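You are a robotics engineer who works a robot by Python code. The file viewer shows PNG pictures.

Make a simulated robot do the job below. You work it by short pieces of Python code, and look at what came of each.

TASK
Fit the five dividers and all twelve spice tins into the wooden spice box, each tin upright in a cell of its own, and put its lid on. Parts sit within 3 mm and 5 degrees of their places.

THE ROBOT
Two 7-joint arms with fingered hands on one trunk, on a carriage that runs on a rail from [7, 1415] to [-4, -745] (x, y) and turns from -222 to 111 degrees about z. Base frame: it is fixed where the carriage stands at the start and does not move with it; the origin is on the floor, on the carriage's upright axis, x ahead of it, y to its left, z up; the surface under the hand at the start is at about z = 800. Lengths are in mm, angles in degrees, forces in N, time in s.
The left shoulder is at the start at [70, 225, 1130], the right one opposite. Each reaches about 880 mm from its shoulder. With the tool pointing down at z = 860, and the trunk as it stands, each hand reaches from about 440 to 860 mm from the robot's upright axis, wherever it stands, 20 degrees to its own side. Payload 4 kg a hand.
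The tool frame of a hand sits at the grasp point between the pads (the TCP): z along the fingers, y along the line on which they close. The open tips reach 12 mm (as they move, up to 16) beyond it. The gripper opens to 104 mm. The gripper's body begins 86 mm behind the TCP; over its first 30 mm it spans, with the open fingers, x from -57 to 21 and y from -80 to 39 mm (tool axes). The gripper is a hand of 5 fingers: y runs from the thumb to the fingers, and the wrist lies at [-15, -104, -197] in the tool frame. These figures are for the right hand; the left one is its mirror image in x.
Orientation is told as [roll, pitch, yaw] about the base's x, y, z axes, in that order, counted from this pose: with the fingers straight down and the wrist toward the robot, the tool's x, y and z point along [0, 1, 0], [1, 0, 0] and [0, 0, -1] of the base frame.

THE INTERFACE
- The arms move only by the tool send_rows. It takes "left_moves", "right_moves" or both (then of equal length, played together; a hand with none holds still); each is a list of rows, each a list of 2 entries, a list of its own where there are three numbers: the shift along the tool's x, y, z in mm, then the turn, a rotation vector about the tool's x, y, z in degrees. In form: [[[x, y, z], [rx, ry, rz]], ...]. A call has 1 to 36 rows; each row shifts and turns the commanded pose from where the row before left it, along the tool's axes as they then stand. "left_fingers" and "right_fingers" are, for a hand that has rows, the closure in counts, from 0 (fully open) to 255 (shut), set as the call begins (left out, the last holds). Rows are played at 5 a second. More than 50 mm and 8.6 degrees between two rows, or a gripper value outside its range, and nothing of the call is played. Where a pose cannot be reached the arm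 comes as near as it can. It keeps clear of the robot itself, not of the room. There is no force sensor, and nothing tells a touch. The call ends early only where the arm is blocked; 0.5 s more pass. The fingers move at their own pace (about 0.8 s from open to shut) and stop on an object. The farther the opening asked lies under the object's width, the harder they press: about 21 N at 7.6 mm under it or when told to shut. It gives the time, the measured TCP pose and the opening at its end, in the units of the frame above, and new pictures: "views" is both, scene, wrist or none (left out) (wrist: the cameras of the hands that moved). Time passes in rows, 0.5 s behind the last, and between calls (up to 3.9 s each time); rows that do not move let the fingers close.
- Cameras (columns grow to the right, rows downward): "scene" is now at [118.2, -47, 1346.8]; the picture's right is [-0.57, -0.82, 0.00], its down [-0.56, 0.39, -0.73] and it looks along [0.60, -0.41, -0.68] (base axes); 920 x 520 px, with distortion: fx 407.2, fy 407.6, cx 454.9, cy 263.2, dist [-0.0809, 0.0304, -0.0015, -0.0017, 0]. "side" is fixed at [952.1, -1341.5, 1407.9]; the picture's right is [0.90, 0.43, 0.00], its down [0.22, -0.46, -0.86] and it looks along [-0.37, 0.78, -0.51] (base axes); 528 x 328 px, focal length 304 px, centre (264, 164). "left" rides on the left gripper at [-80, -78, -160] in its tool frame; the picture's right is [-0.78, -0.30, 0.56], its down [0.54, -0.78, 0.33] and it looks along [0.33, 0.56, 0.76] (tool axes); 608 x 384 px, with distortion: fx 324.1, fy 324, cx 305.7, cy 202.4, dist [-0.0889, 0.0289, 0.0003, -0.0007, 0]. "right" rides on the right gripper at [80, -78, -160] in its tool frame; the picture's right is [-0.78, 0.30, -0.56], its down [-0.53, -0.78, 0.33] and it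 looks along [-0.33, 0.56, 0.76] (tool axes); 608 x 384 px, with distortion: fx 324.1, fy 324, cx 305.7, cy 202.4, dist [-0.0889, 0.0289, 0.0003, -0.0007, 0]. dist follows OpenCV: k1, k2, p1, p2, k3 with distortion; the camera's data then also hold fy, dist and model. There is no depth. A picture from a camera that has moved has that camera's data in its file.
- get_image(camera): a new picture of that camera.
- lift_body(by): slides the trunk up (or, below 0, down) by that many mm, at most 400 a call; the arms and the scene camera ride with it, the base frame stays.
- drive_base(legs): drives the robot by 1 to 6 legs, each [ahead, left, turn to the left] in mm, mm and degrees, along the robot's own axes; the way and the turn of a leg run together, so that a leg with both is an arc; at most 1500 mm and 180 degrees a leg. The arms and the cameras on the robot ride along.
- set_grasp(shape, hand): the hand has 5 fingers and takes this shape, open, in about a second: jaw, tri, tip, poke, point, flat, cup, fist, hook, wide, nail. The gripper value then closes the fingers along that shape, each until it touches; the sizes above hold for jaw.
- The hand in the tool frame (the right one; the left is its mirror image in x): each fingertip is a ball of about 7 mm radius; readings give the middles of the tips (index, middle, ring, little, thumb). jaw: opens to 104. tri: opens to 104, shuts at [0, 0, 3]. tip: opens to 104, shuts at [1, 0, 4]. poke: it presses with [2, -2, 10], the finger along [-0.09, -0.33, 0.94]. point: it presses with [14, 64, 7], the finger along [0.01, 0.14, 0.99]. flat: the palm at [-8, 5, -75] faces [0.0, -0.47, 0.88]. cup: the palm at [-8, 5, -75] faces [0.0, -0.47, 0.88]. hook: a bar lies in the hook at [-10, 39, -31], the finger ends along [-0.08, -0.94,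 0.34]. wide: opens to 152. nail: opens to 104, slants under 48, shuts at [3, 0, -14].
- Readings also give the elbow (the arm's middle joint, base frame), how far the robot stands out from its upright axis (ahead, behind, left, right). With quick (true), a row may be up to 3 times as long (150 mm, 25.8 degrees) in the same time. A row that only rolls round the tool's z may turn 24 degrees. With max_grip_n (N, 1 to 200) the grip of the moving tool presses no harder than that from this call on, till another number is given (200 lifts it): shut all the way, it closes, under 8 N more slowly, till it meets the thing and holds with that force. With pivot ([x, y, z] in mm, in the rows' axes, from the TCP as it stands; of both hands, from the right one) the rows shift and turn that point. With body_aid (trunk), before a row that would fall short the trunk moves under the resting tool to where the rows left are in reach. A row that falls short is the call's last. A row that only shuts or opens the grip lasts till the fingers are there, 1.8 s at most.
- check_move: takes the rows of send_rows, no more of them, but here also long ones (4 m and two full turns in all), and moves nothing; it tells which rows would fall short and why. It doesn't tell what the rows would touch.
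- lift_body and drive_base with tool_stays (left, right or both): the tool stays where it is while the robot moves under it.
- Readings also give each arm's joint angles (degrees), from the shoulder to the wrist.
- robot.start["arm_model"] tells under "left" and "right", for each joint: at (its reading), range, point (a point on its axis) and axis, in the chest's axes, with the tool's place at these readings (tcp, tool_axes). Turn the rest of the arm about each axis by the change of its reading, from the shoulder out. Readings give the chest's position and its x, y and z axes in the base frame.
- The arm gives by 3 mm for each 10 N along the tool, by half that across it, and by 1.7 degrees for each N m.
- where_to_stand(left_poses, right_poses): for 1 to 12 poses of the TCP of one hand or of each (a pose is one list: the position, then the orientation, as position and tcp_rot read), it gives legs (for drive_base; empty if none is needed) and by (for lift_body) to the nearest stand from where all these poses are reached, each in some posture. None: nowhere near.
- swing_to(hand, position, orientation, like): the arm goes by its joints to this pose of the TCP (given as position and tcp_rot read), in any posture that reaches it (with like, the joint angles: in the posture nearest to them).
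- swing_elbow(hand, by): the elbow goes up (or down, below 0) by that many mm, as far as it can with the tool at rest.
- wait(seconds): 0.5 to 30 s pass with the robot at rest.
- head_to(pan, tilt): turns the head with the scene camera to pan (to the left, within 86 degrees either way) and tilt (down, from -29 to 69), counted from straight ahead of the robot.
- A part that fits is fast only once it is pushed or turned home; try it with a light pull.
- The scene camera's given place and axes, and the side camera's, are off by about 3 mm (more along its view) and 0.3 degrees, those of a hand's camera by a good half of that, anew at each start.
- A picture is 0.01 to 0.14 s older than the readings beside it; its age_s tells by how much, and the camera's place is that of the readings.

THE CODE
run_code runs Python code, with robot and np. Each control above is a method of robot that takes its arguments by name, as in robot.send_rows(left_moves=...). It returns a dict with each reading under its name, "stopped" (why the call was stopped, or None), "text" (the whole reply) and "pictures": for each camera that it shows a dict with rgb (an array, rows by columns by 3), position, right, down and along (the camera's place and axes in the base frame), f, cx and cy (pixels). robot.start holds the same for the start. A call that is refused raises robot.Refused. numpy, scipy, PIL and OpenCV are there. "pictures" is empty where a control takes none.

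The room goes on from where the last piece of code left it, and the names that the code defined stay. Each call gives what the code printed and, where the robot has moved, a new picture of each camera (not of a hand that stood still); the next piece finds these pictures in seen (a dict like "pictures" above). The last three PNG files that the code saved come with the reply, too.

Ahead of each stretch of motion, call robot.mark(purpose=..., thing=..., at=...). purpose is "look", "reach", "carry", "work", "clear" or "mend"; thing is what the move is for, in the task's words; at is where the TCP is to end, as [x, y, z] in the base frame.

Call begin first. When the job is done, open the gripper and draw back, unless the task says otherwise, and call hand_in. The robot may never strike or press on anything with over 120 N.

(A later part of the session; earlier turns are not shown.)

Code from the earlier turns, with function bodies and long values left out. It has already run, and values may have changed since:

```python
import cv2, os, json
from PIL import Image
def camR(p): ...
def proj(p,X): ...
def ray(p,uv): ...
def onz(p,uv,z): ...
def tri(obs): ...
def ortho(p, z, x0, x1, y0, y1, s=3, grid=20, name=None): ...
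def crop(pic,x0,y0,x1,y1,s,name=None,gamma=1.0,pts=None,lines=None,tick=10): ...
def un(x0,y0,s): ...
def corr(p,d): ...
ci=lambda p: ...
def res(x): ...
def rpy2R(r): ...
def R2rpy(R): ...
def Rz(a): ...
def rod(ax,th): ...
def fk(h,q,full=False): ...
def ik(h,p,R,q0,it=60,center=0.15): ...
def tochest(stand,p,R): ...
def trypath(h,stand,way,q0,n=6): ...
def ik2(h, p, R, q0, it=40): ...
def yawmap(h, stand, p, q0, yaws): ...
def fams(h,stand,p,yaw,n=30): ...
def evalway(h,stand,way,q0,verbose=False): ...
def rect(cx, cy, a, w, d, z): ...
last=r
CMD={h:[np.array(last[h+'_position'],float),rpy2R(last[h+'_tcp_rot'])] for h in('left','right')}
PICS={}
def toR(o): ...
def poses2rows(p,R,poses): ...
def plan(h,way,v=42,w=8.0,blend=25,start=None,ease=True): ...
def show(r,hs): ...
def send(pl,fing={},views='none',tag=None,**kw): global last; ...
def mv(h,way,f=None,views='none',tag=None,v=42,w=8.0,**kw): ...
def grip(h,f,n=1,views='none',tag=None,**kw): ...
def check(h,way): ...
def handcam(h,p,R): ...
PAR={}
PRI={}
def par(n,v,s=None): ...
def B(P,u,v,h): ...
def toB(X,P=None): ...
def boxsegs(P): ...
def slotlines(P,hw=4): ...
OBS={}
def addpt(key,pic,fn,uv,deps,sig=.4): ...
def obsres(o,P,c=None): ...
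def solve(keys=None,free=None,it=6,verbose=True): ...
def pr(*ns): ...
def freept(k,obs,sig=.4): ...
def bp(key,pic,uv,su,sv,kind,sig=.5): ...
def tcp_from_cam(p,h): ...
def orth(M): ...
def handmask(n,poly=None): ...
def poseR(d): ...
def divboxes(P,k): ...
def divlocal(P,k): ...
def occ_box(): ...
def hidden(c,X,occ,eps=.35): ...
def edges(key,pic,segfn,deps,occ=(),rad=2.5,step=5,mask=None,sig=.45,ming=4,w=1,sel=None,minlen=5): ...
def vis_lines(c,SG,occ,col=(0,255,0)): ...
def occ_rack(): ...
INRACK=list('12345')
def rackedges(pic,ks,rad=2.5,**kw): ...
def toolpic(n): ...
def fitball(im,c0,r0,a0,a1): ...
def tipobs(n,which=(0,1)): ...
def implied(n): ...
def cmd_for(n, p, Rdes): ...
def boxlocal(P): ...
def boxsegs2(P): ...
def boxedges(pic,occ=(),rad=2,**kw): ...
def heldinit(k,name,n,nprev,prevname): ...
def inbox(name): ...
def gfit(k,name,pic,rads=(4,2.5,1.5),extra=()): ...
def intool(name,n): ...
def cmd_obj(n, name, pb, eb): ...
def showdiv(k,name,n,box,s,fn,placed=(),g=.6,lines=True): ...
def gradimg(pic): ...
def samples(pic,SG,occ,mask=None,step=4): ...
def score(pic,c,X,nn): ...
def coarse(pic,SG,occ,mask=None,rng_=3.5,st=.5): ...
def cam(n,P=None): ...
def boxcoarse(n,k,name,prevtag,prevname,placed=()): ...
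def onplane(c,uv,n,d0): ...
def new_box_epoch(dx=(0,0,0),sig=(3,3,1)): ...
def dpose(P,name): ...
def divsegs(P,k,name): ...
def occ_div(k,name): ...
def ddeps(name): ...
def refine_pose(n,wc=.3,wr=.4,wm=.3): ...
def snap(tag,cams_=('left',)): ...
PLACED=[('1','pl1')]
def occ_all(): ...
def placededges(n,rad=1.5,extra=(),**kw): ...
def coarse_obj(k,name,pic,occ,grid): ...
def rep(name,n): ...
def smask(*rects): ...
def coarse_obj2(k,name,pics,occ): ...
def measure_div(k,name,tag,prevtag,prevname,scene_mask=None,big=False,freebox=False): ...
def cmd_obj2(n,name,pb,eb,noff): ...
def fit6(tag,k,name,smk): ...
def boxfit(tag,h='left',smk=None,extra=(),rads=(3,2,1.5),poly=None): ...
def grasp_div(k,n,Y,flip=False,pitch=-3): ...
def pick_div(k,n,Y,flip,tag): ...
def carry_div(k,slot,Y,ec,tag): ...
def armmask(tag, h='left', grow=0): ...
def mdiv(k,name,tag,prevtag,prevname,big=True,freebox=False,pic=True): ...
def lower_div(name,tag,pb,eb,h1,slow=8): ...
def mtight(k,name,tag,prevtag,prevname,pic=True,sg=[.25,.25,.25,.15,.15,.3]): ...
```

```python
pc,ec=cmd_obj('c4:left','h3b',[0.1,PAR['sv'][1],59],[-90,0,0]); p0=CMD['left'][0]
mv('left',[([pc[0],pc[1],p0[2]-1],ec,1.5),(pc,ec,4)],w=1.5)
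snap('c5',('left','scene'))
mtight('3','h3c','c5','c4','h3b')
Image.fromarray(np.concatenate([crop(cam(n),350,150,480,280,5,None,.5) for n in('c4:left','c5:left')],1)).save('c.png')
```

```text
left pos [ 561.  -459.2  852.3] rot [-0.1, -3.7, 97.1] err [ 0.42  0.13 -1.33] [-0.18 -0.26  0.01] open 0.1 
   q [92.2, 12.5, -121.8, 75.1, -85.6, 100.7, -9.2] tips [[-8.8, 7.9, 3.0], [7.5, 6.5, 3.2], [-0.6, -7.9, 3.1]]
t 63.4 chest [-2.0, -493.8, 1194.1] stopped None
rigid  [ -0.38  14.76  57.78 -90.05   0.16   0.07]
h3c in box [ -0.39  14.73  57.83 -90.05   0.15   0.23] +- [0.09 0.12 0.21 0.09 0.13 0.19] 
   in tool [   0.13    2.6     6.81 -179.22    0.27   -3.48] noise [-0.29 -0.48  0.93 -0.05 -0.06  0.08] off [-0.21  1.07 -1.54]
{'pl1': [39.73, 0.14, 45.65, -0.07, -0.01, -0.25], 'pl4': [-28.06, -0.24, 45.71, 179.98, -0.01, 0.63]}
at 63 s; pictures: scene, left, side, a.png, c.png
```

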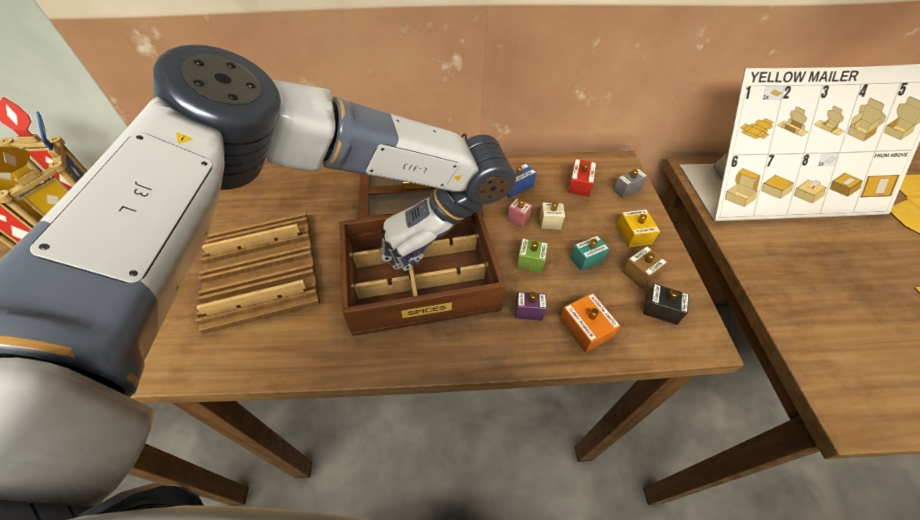

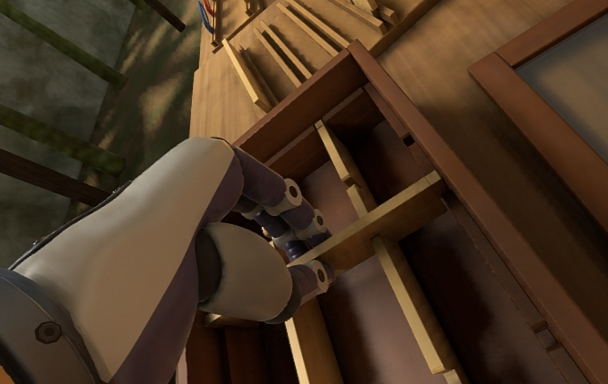

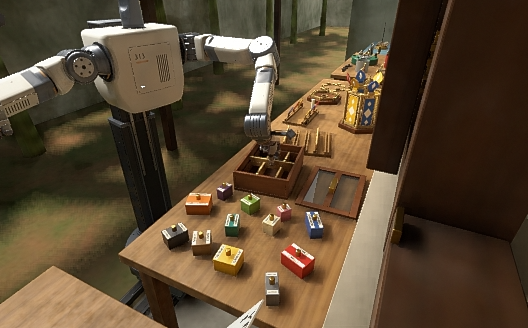

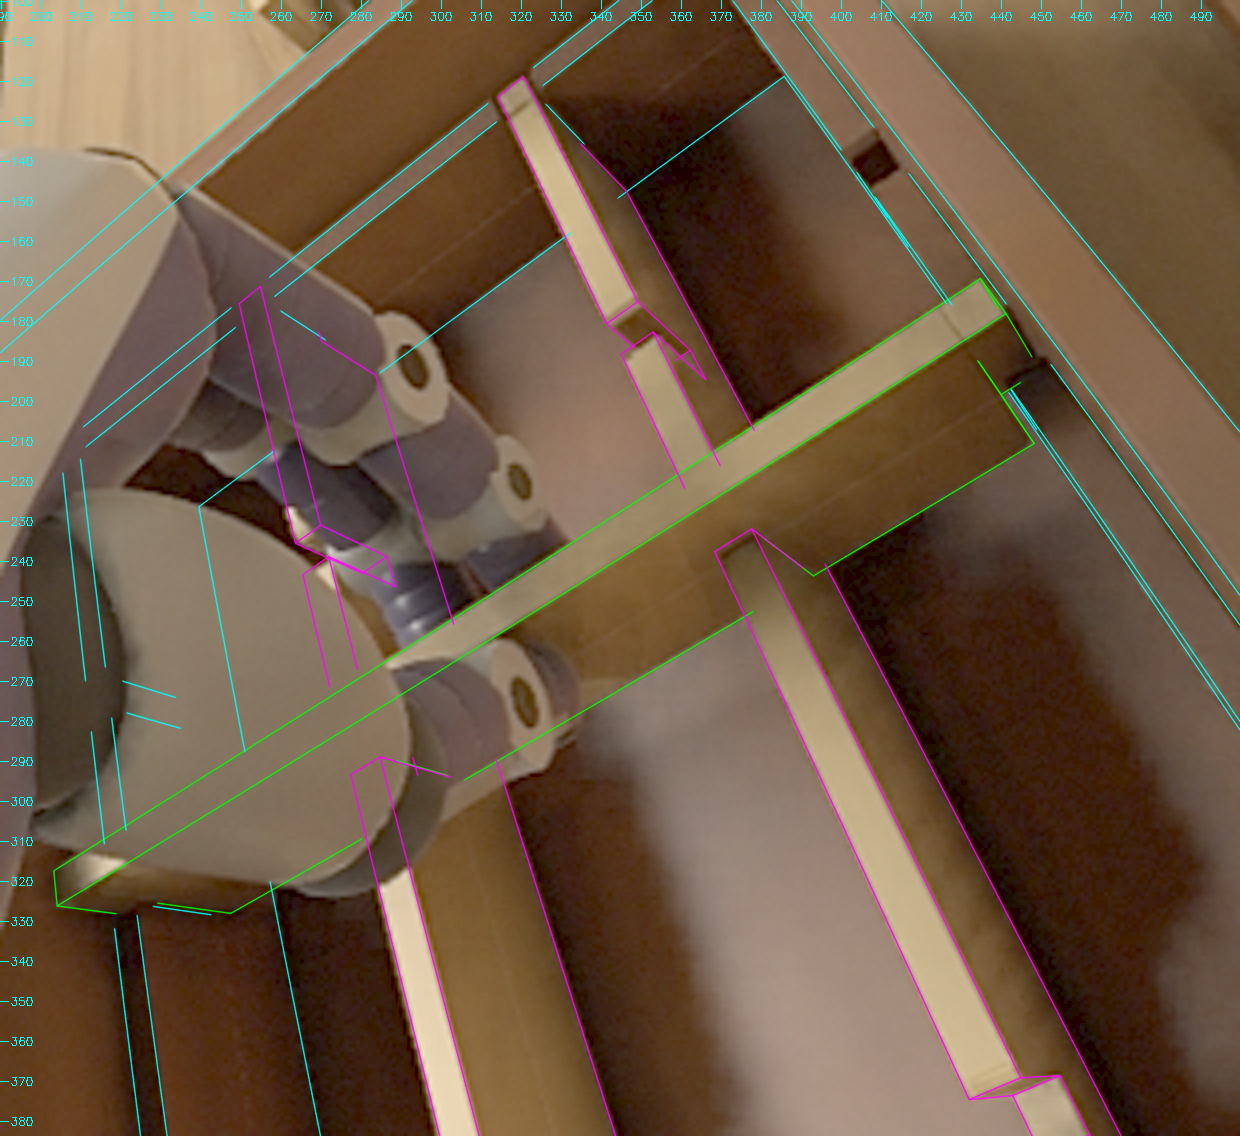

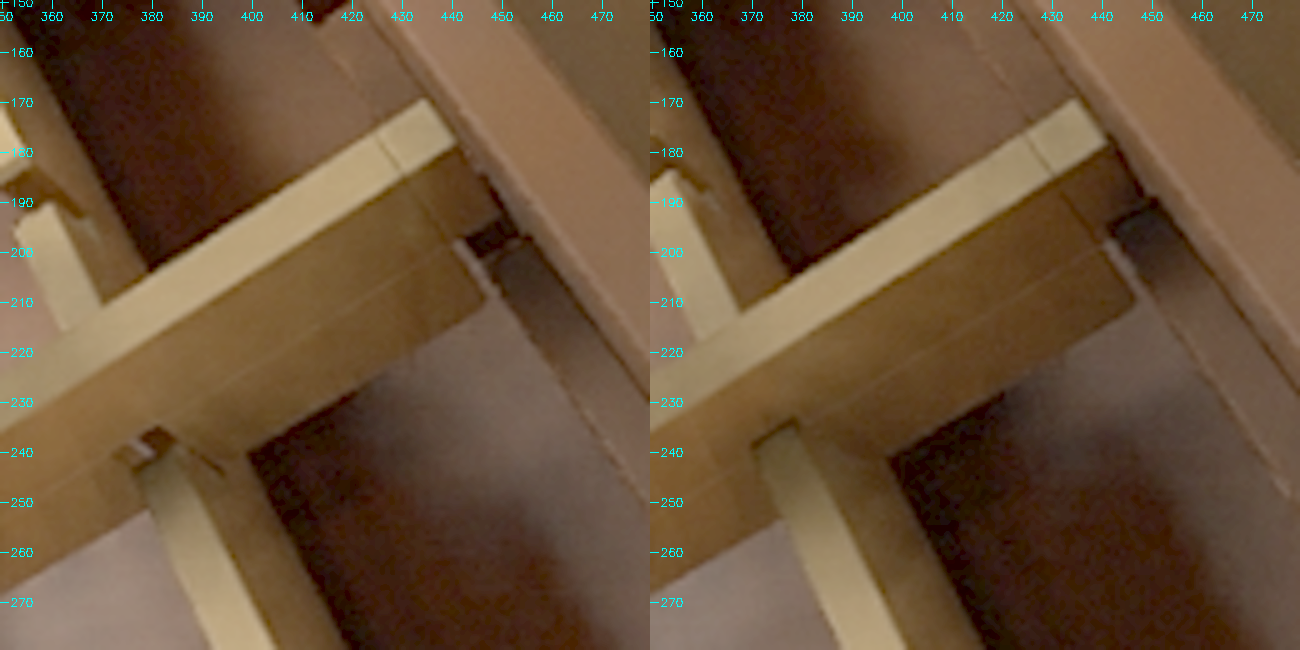

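```python
p0=CMD['left'][0].copy()
mv('left',[(p0+[0.15,0.1,-14],ec,6)])
snap('c6',('left','scene'))
mtight('3','h3d','c6','c5','h3c')
assert abs(inbox('h3d')[2]-45.6)<1.5
par('pl3',[0,PAR['sv'][1],45.7,-90,0,0],[.5,.5,.7,.1,.1,.5]); PLACED.append(('3','pl3'))
def next_div(k,Y,tag,ec):
    p0=CMD['left'][0].copy()
    robot.mark(purpose='clear',thing='short divider',at=[p0[0],p0[1],900])
    grip('left',222,n=1)
    d=PAR['r'+k]; g=d[:3]+Rz(d[3])@[1,Y,-8]; e3=np.array([0,-3,d[3]+.8])
    robot.mark(purpose='reach',thing='short divider',at=g.tolist())
    mv('left',[([p0[0],p0[1],895],ec,22),([p0[0],p0[1]+15,908],ec+[0,0,-8]),([g[0]+3,g[1]-20,903],e3),([g[0],g[1],876],e3,20)],v=42)
    snap(tag,('left','scene')); n=tag+':left'
    for rad in(3,2,1.5):
        rackedges(n,INRACK,rad); solve([('r',k_,n) for k_ in INRACK if ('r',k_,n) in OBS],free=['n_'+n],it=3,verbose=False)
    pr('n_'+n)
    c1=cam(n); occ=sum([occ_div(k_,'r'+k_) for k_ in INRACK],[])+occ_rack()
    crop(c1,200,60,608,384,3,'b.png',0.7,lines=sum([vis_lines(c1,divsegs(PAR,k_,'r'+k_),occ) for k_ in INRACK],[]))
INRACK=['2','5']
next_div('5',-3,'d1',ec)
```

```text
left pos [ 561.9 -458.5  839.8] rot [-0.1, -3.7, 97.1] err [1.17 0.73 0.17] [-0.18 -0.26  0.01] open 0.2 
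   q [90.8, 12.0, -122.2, 73.9, -86.3, 99.8, -9.4] tips [[-8.8, 7.9, 3.0], [7.5, 6.5, 3.2], [-0.6, -7.9, 3.1]]
t 64.5 chest [-2.5, -493.9, 1194.1] stopped None
rigid  [  0.31  14.88  45.26 -90.04   0.2    0.26]
h3d in box [  0.4   14.87  45.32 -90.08   0.19   0.42] +- [0.12 0.13 0.2  0.1  0.13 0.21] 
   in tool [   0.13    2.5     6.87 -179.26    0.26   -3.32] noise [-0.32 -0.4   0.58 -0.   -0.04  0.09] off [ 0.32  1.22 -0.12]
{'pl1': [39.65, 0.11, 45.55, -0.06, -0.0, -0.35], 'pl4': [-28.05, -0.23, 45.75, 179.99, -0.01, 0.75]}
left pos [ 562.  -458.2  839.6] rot [0.0, -3.7, 97.1] err [ 1.27  1.03 -0.03] [-0.19 -0.16  0.02] open 12.6 
   q [90.8, 12.0, -122.2, 73.9, -86.3, 99.7, -9.4] tips [[-9.3, 14.2, 4.2], [8.0, 13.9, 3.8], [-0.6, -15.0, 2.7]]
t 65.9 chest [-2.0, -494.0, 1194.1] stopped None
left pos [ 509.7 -199.8  876.1] rot [-0.1, -2.9, 15.3] err [-1.39 -0.19  0.1 ] [-0.12  0.07  0.13] open 12.6 
   q [108.4, 88.2, -134.3, 130.7, -150.0, 64.8, -88.8] tips [[-9.3, 14.2, 4.2], [8.0, 13.9, 3.8], [0.7, -14.5, 3.3]]
t 69.6 chest [-2.2, -494.9, 1186.4] stopped None
n_d1:left [-0.24  0.38  0.53  0.01 -0.02  0.02] +- [0.32 0.26 0.28 0.06 0.07 0.06]
at 70 s; pictures: scene, left, side, a.png, b.png
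```

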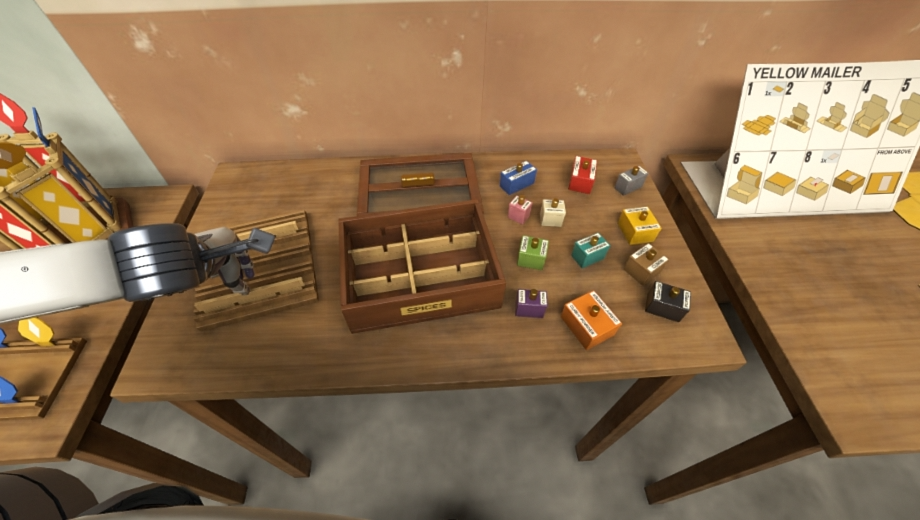

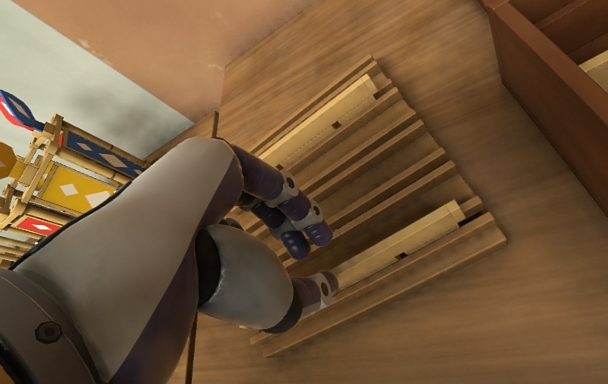

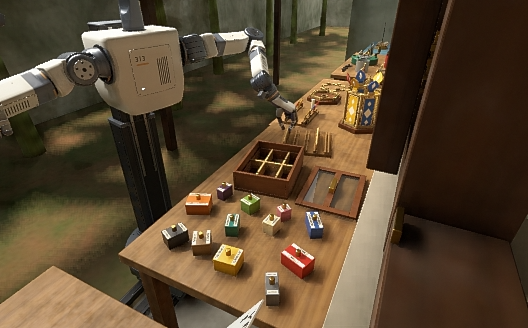

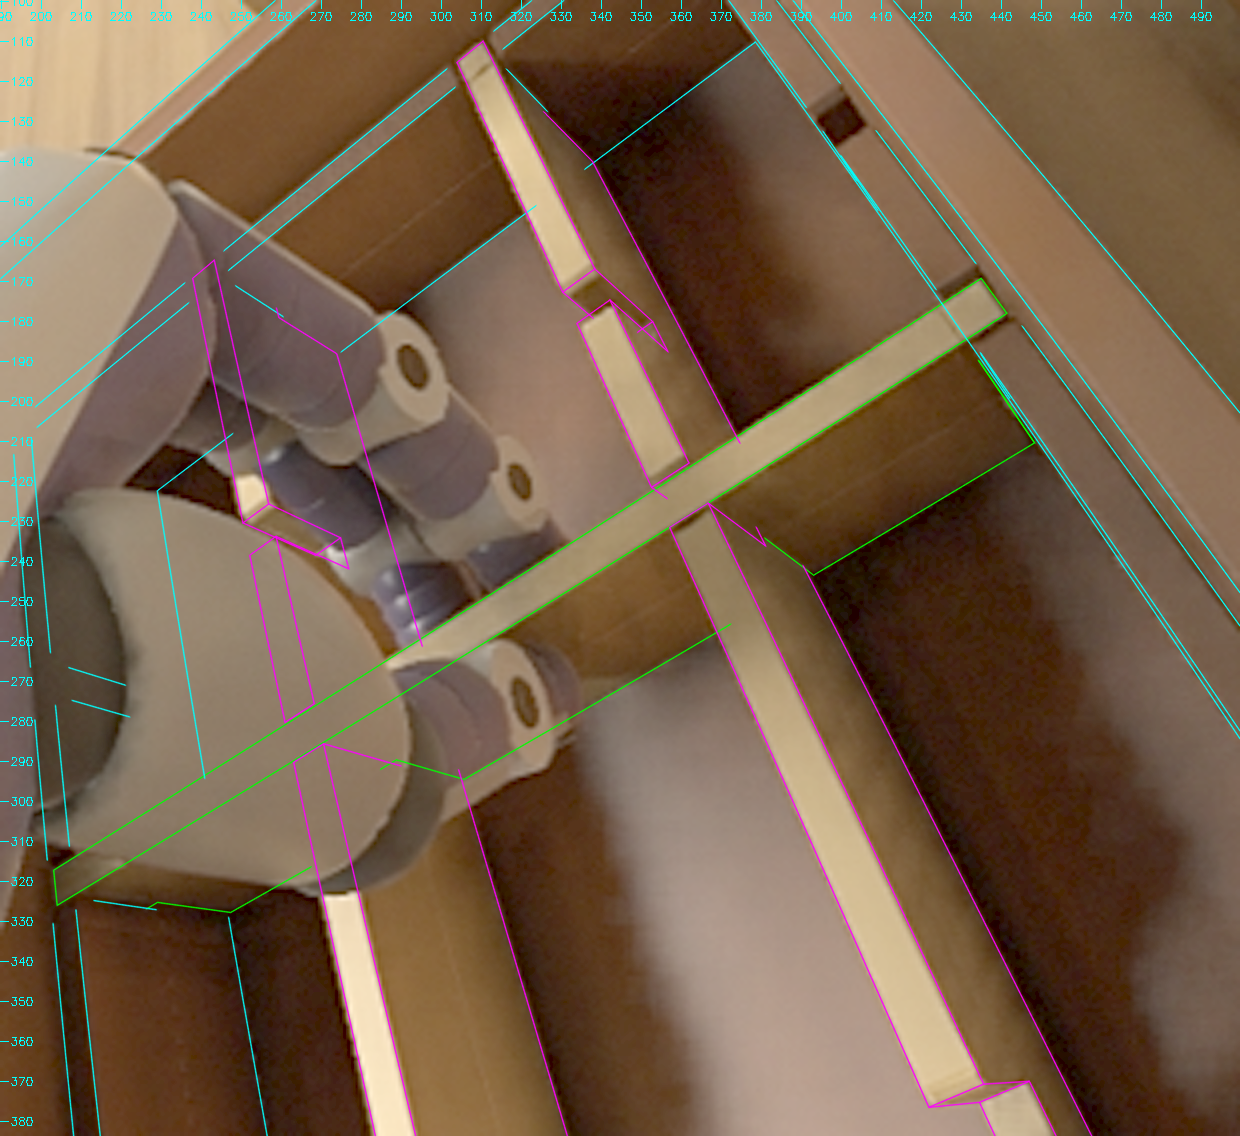

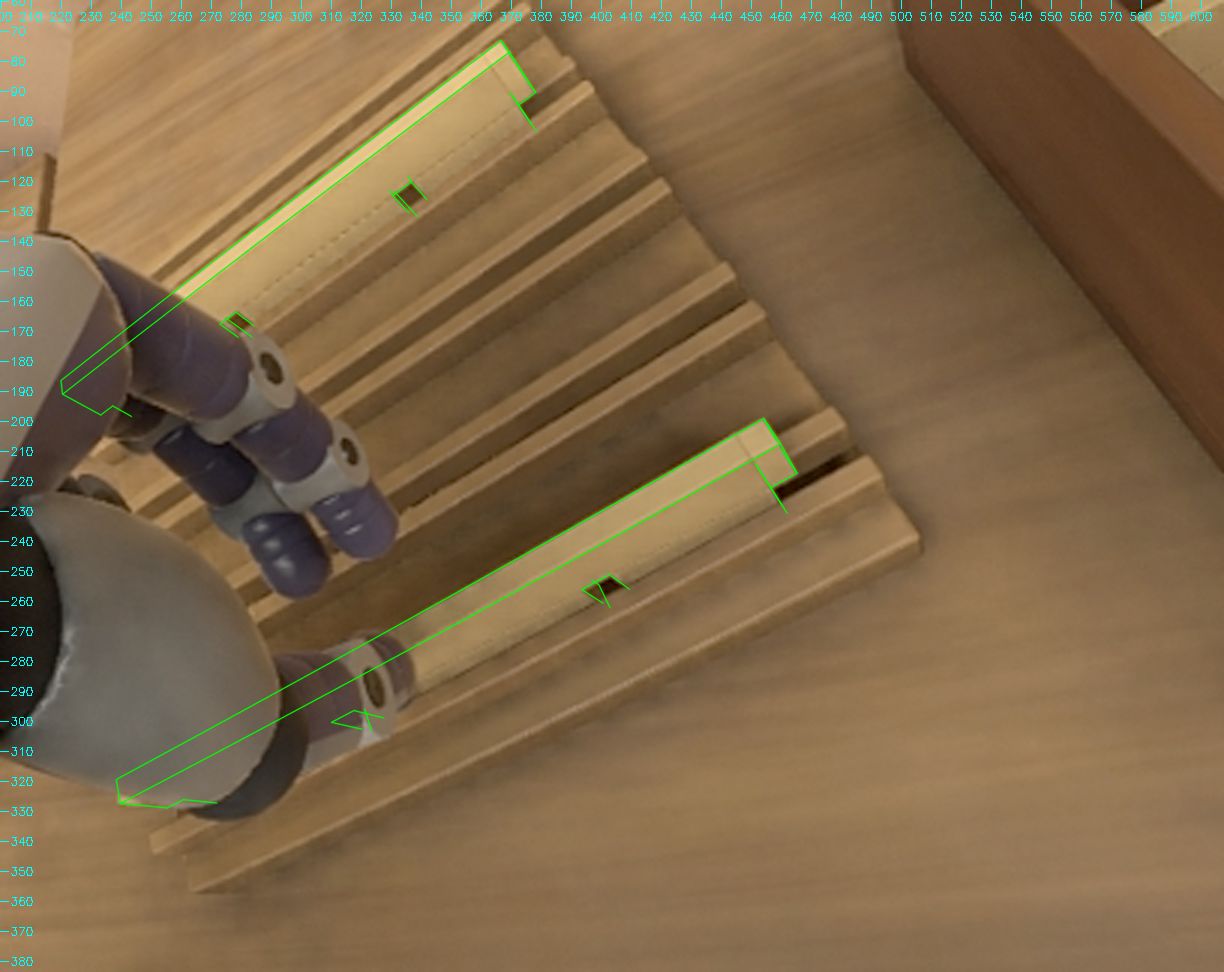

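```python
def pick_div(k,n,Y,flip,tag):
    pc,ec=grasp_div(k,n,Y,flip); print(pc,ec)
    mv('left',[([pc[0],pc[1],866],ec,10),(pc,ec,14)])
    grip('left',255,n=1,max_grip_n=21)
    snap(tag,('left',)); n2=tag+':left'
    par('g'+k,np.r_[PAR['r'+k][:5],0],[3,3,.15,2,.05,4])
    gfit(k,'g'+k,n2,extra=occ_rack()); OBS.pop(('g'+k,n2)); print(intool('g'+k,n2)); return pc,ec
def carry_div(k,slot,Y,ec,tag):
    v=PAR['sv'][slot]; tgt=B(PAR,abs(Y)-.7,v-.5,96.5-8); e1=np.array([0,-3.5,PAR['box'][2]+90]); p0=CMD['left'][0].copy()
    robot.mark(purpose='carry',thing='short divider',at=B(PAR,abs(Y),v,37).tolist())
    pl=plan('left',[([p0[0],p0[1],876],ec,16),([p0[0],p0[1]-10,920],ec+[0,0,np.sign(e1[2]-ec[2])*6],35),([tgt[0],tgt[1]+3,920],e1),(tgt,e1,15)],v=40,w=8.2)
    t=robot.check_move(left_moves=poses2rows(*CMD['left'],pl[0]))['text']; print(t.split('\n')[0]); assert 'every row' in t
    send({'left':pl}); snap(tag,('left','scene'))
pc,ec=pick_div('5','d1:left',-3,False,'d2')
carry_div('5',2,-3,ec,'d3')
mdiv('5','h5','d3','d2','g5',freebox=True); pr('box')
```

```text
[ 511.66 -200.54  841.39] [ 0.01 -3.07 15.04]
left pos [ 512.5 -201.8  842.3] rot [0.0, -2.8, 14.8] err [ 0.84 -1.26  0.91] [-0.08  0.25 -0.24] open 12.6 
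   q [103.8, 84.4, -136.2, 127.8, -155.2, 61.5, -82.6] tips [[-9.3, 14.2, 4.2], [8.0, 13.9, 3.8], [0.7, -14.5, 3.3]]
t 70.9 chest [-2.1, -493.5, 1182.4] stopped None
left pos [ 512.4 -201.4  841.6] rot [0.1, -2.8, 14.8] err [ 0.74 -0.86  0.21] [ 0.02  0.28 -0.24] open 0.9 
   q [103.8, 84.4, -136.2, 127.9, -155.2, 61.5, -82.6] tips [[-10.6, 7.6, 4.0], [12.6, 7.0, 2.8], [-0.1, -9.0, 2.6]]
t 72.5 chest [-2.5, -493.7, 1182.5] stopped None
[-2.08  4.9   7.91 -1.41 -0.18  1.  ]
every row is in reach
left pos [ 572.8 -537.6  890.4] rot [-0.1, -3.4, 97.8] err [1.26 0.2  0.84] [-0.09 -0.11 -0.12] open 0.6 
   q [93.2, 0.8, -118.0, 60.3, -81.6, 107.1, -13.0] tips [[-11.2, 3.7, 3.0], [12.6, 7.0, 2.8], [1.9, -9.5, 3.1]]
t 76.4 chest [-1.9, -494.3, 1188.4] stopped None
coarse [ 4.87 -0.5   1.    1.  ] 4.31
obj [(np.float64(-7.43), array([-0.4,  1.2,  1. , -4.7,  0.4, -1.4])), (np.float64(-7.42), array([-0.5,  1.2,  0.9, -4.6,  0.4, -1.4])), (np.float64(-7.42), array([-0.4,  0.7,  1.8, -4.9, -0.1, -1.7]))]
h5 in box [ -3.41 -66.92  96.61  83.85  -0.19  -4.03] +- [0.13 0.27 0.58 0.2  0.4  0.26] 
   in tool [-0.86  5.44  8.55 -6.08 -0.55 -0.6 ] noise [-0.06  1.1   0.53  0.05 -0.05  0.02] off [-0.21 -0.2  -0.37]
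{'pl1': [39.74, -0.12, 45.81, -0.01, 0.0, -0.24], 'pl4': [-28.1, -0.1, 45.75, 179.97, 0.01, 0.49], 'pl3': [0.36, 15.09, 45.52, -90.0, 0.01, -0.23]}
box [ 560.33 -473.34    7.87] +- [0.01 0.03 0.01]
at 76 s; pictures: scene, left, side, a.png, b.png
```

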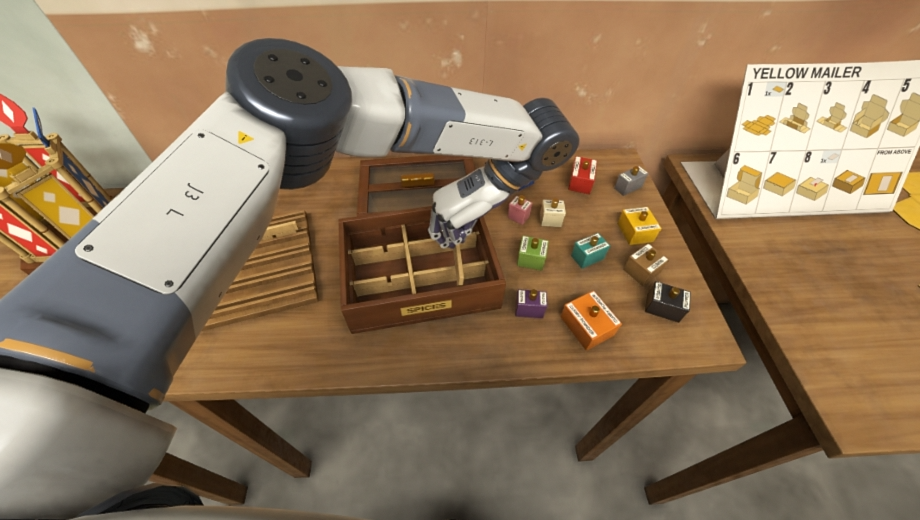

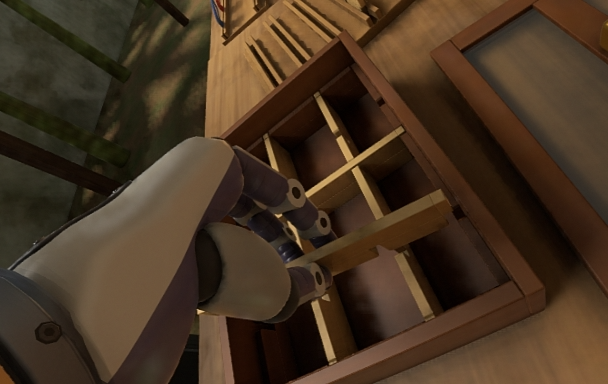

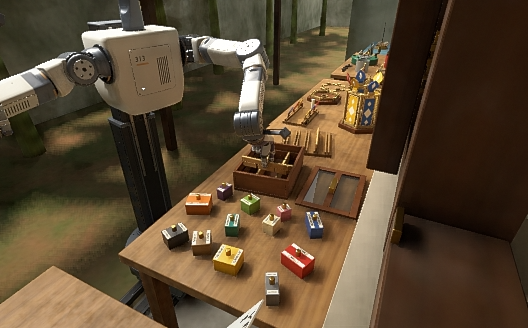

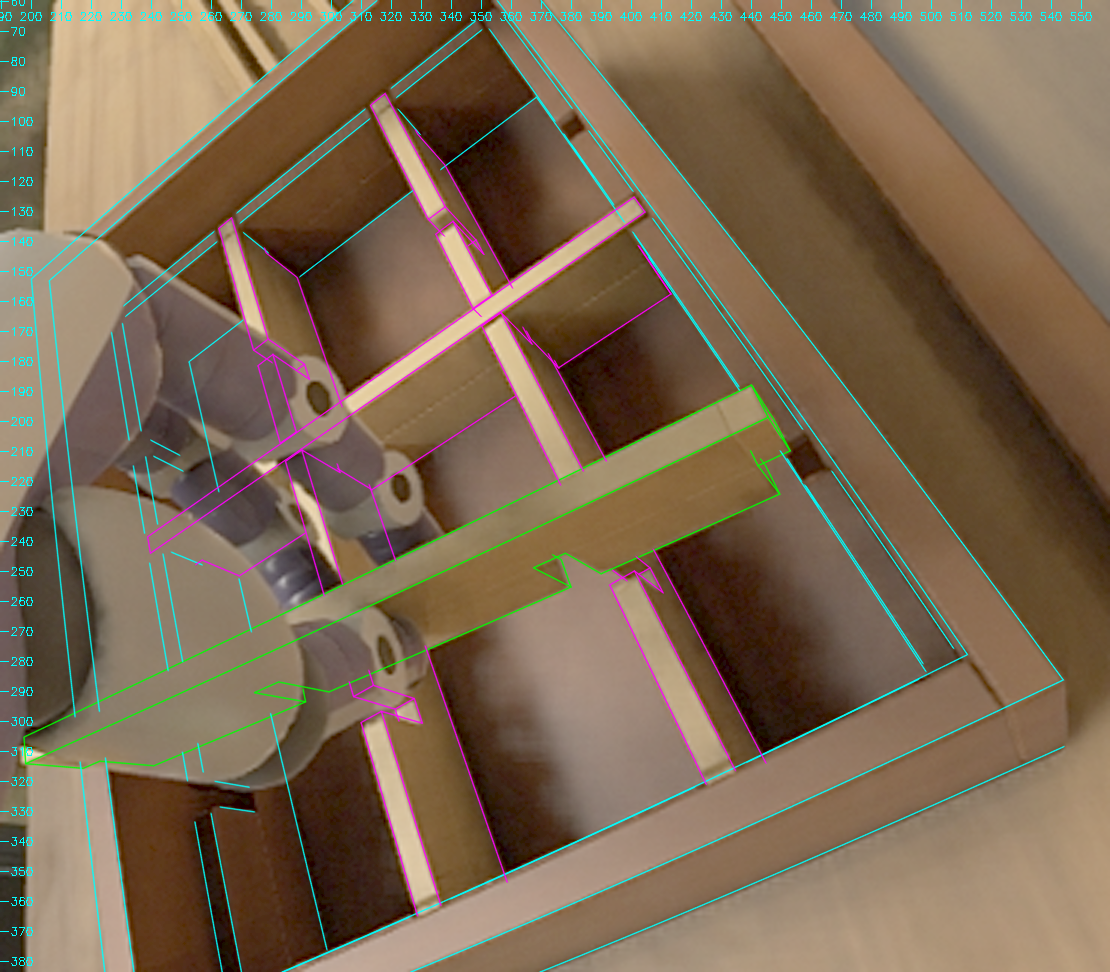

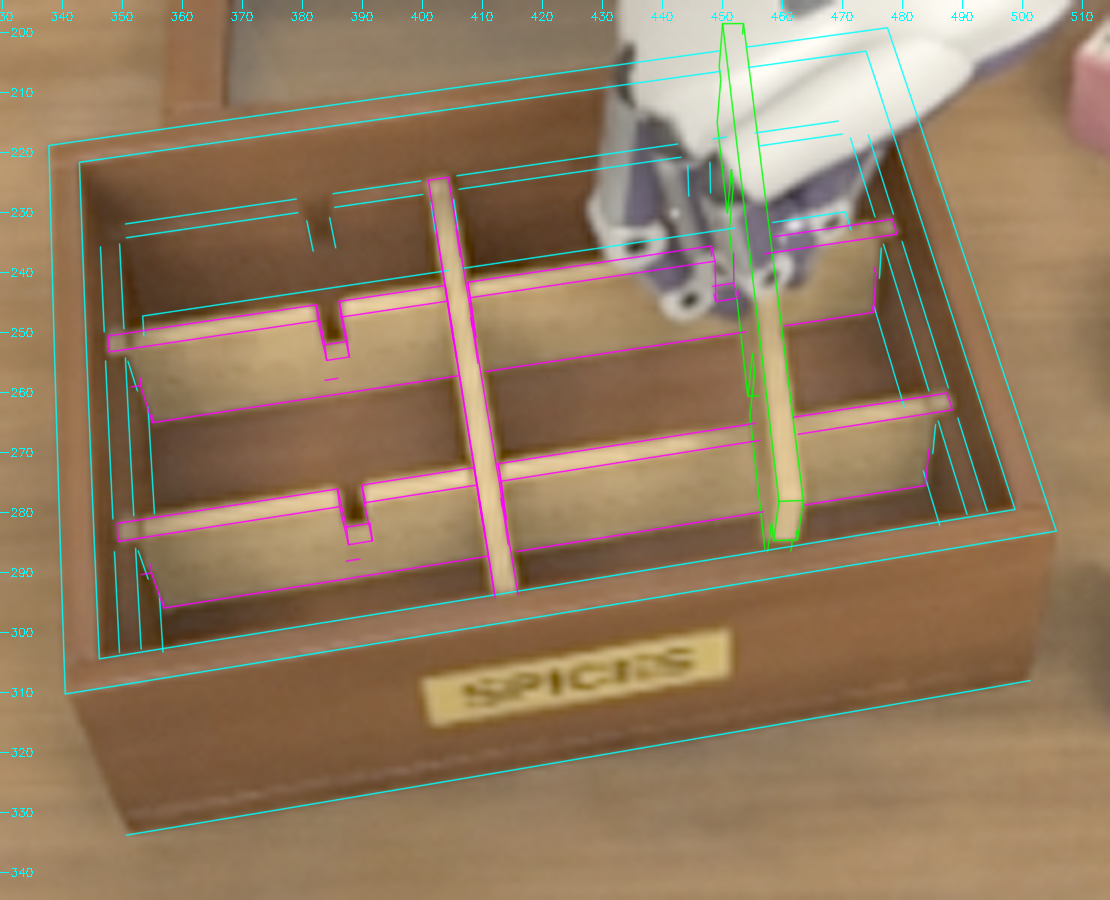

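```python
pc,ec=cmd_obj('d3:left','h5',[0.1,PAR['sv'][2],93.5],[90,0,0]); print(pc,ec)
mv('left',[(pc,ec,4)],w=3)
snap('d4',('left','scene'))
mtight('5','h5b','d4','d3','h5',sg=[.4,.3,.4,.2,.3,.4])
showdiv('5','h5b','d4:scene',(400,195,515,325),8,'b.png',PLACED)
```

```text
[ 574.53 -535.29  886.32] [  0.62   0.48 104.04]
left pos [ 574.3 -534.6  886.9] rot [0.9, 0.6, 104.1] err [-0.23  0.69  0.58] [-0.18  0.24  0.06] open 1.0 
   q [92.4, 3.4, -116.0, 59.9, -79.3, 105.3, -9.5] tips [[-2.7, 4.0, 3.0], [12.6, 7.0, 2.8], [7.1, -9.2, 3.4]]
t 77.7 chest [-1.8, -494.3, 1188.4] stopped None
rigid  [  0.28 -64.01  92.94  90.18   0.34   0.02]
h5b in box [  0.38 -64.02  92.92  90.18   0.33   0.15] +- [0.32 0.19 0.36 0.15 0.28 0.3 ] 
   in tool [-0.89  5.34  8.52 -6.08 -0.55 -0.47] noise [ 0.38  0.51  0.6  -0.01 -0.07 -0.01] off [-0.2   0.63 -0.95]
{'pl1': [39.77, -0.12, 45.71, -0.01, -0.01, -0.26], 'pl4': [-28.07, -0.02, 45.8, 179.96, 0.01, 0.5], 'pl3': [0.05, 15.13, 45.64, -89.99, 0.01, -0.4]}
at 78 s; pictures: scene, left, side, a.png, b.png
```

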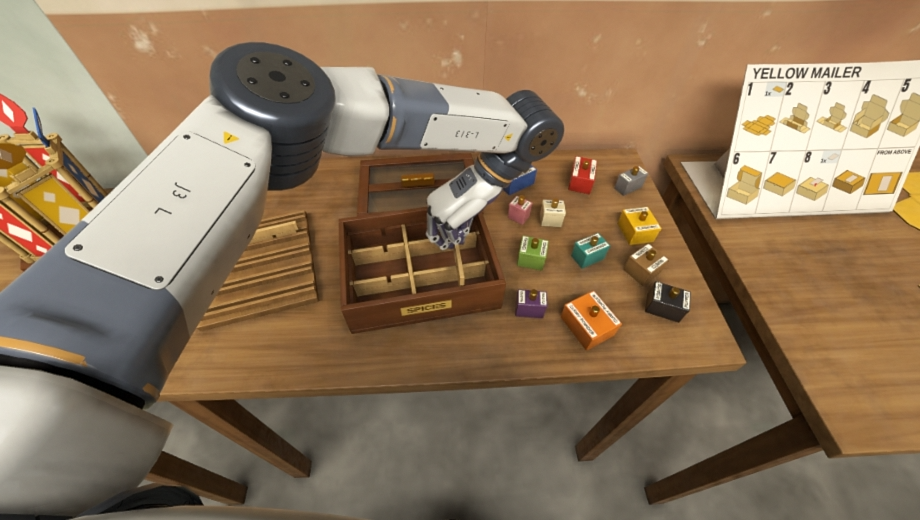

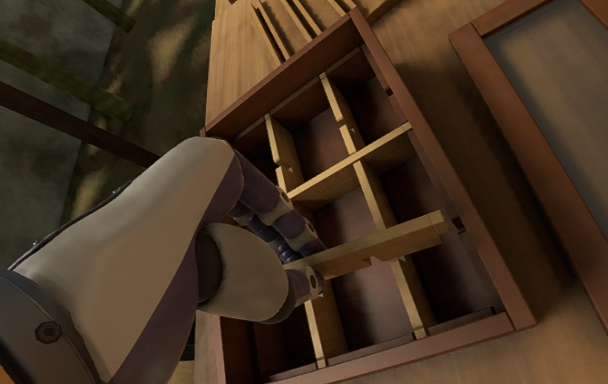

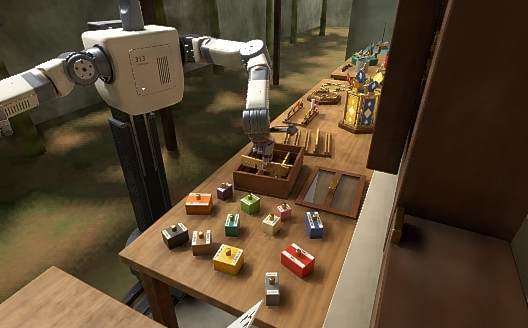

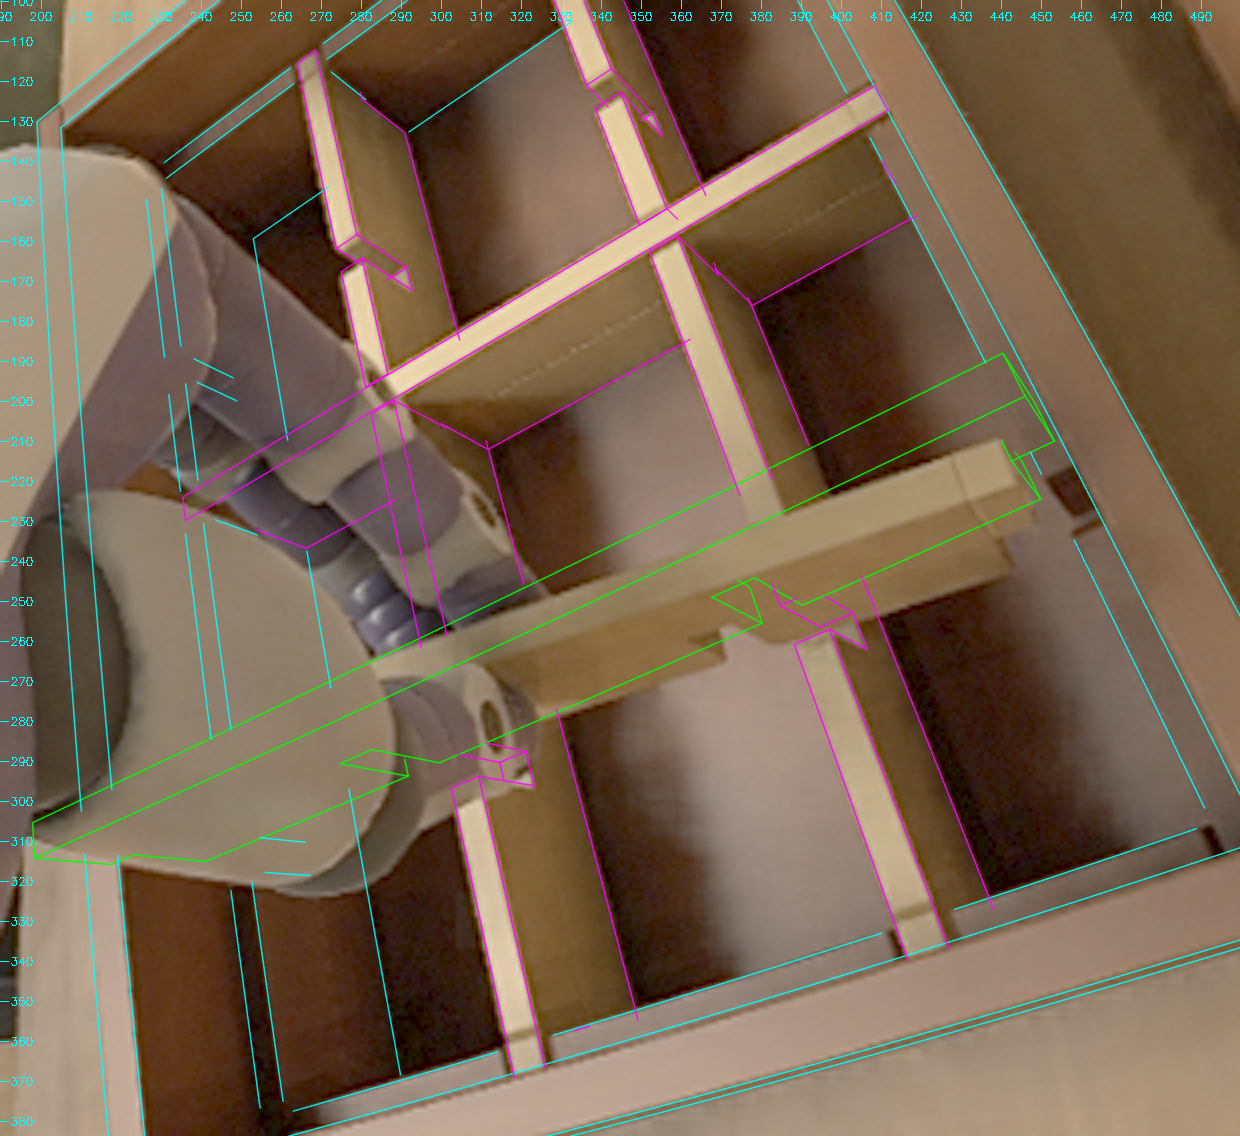

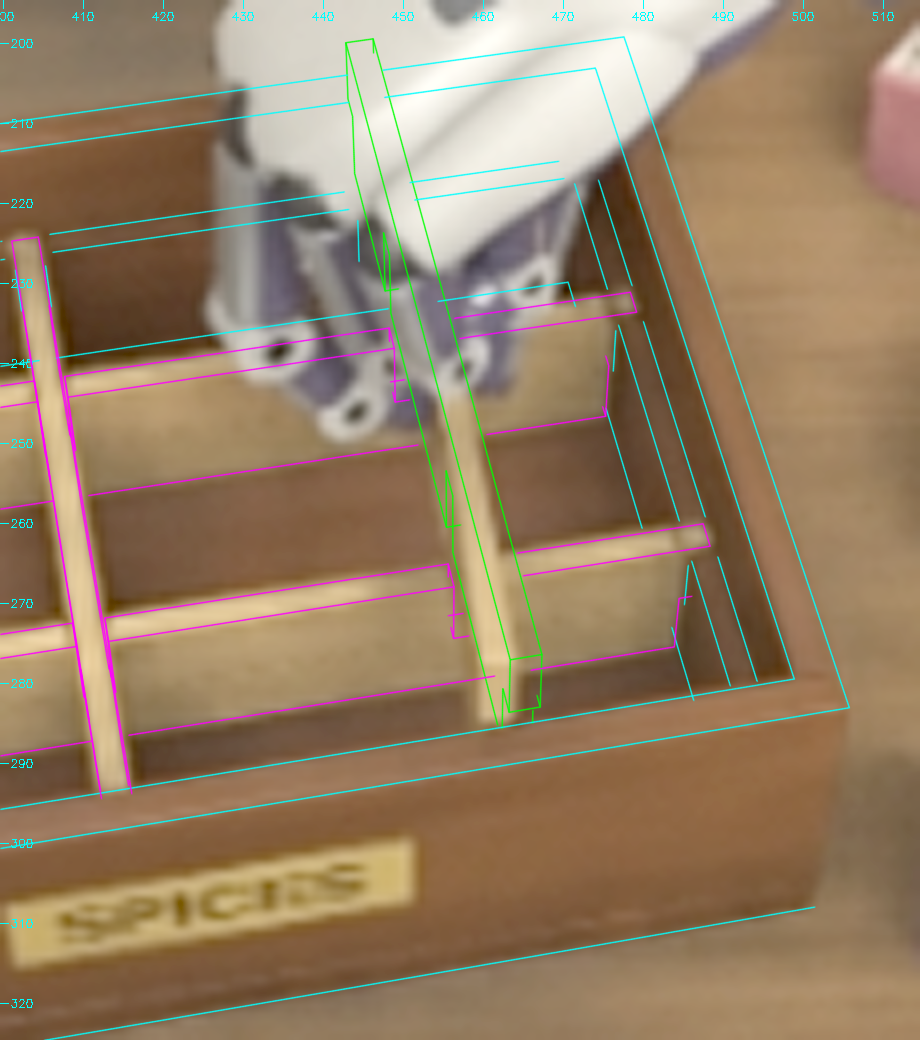

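```python
grip('left',255,n=3,max_grip_n=10)
snap('d5',('left','scene'))
print(last['left_fingertips'])
Image.fromarray(np.concatenate([crop(cam(n),190,150,480,340,4,None,.5) for n in('d4:left','d5:left')],0)).save('a.png')
```

```text
left pos [ 574.3 -534.6  886.8] rot [0.9, 0.6, 104.1] err [-0.23  0.69  0.48] [-0.18  0.24  0.06] open 0.3 
   q [92.4, 3.4, -116.0, 59.8, -79.3, 105.3, -9.5] tips [[-8.4, 5.9, 2.9], [9.1, 9.1, 4.0], [3.7, -7.7, 2.6]]
t 78.7 chest [-1.8, -494.3, 1188.4] stopped None
[[-8.4, 5.9, 2.9], [9.1, 9.1, 4.0], [25.6, -3.5, -66.0], [37.3, -4.8, -70.6], [3.7, -7.7, 2.6]]
at 79 s; pictures: scene, side, a.png
```

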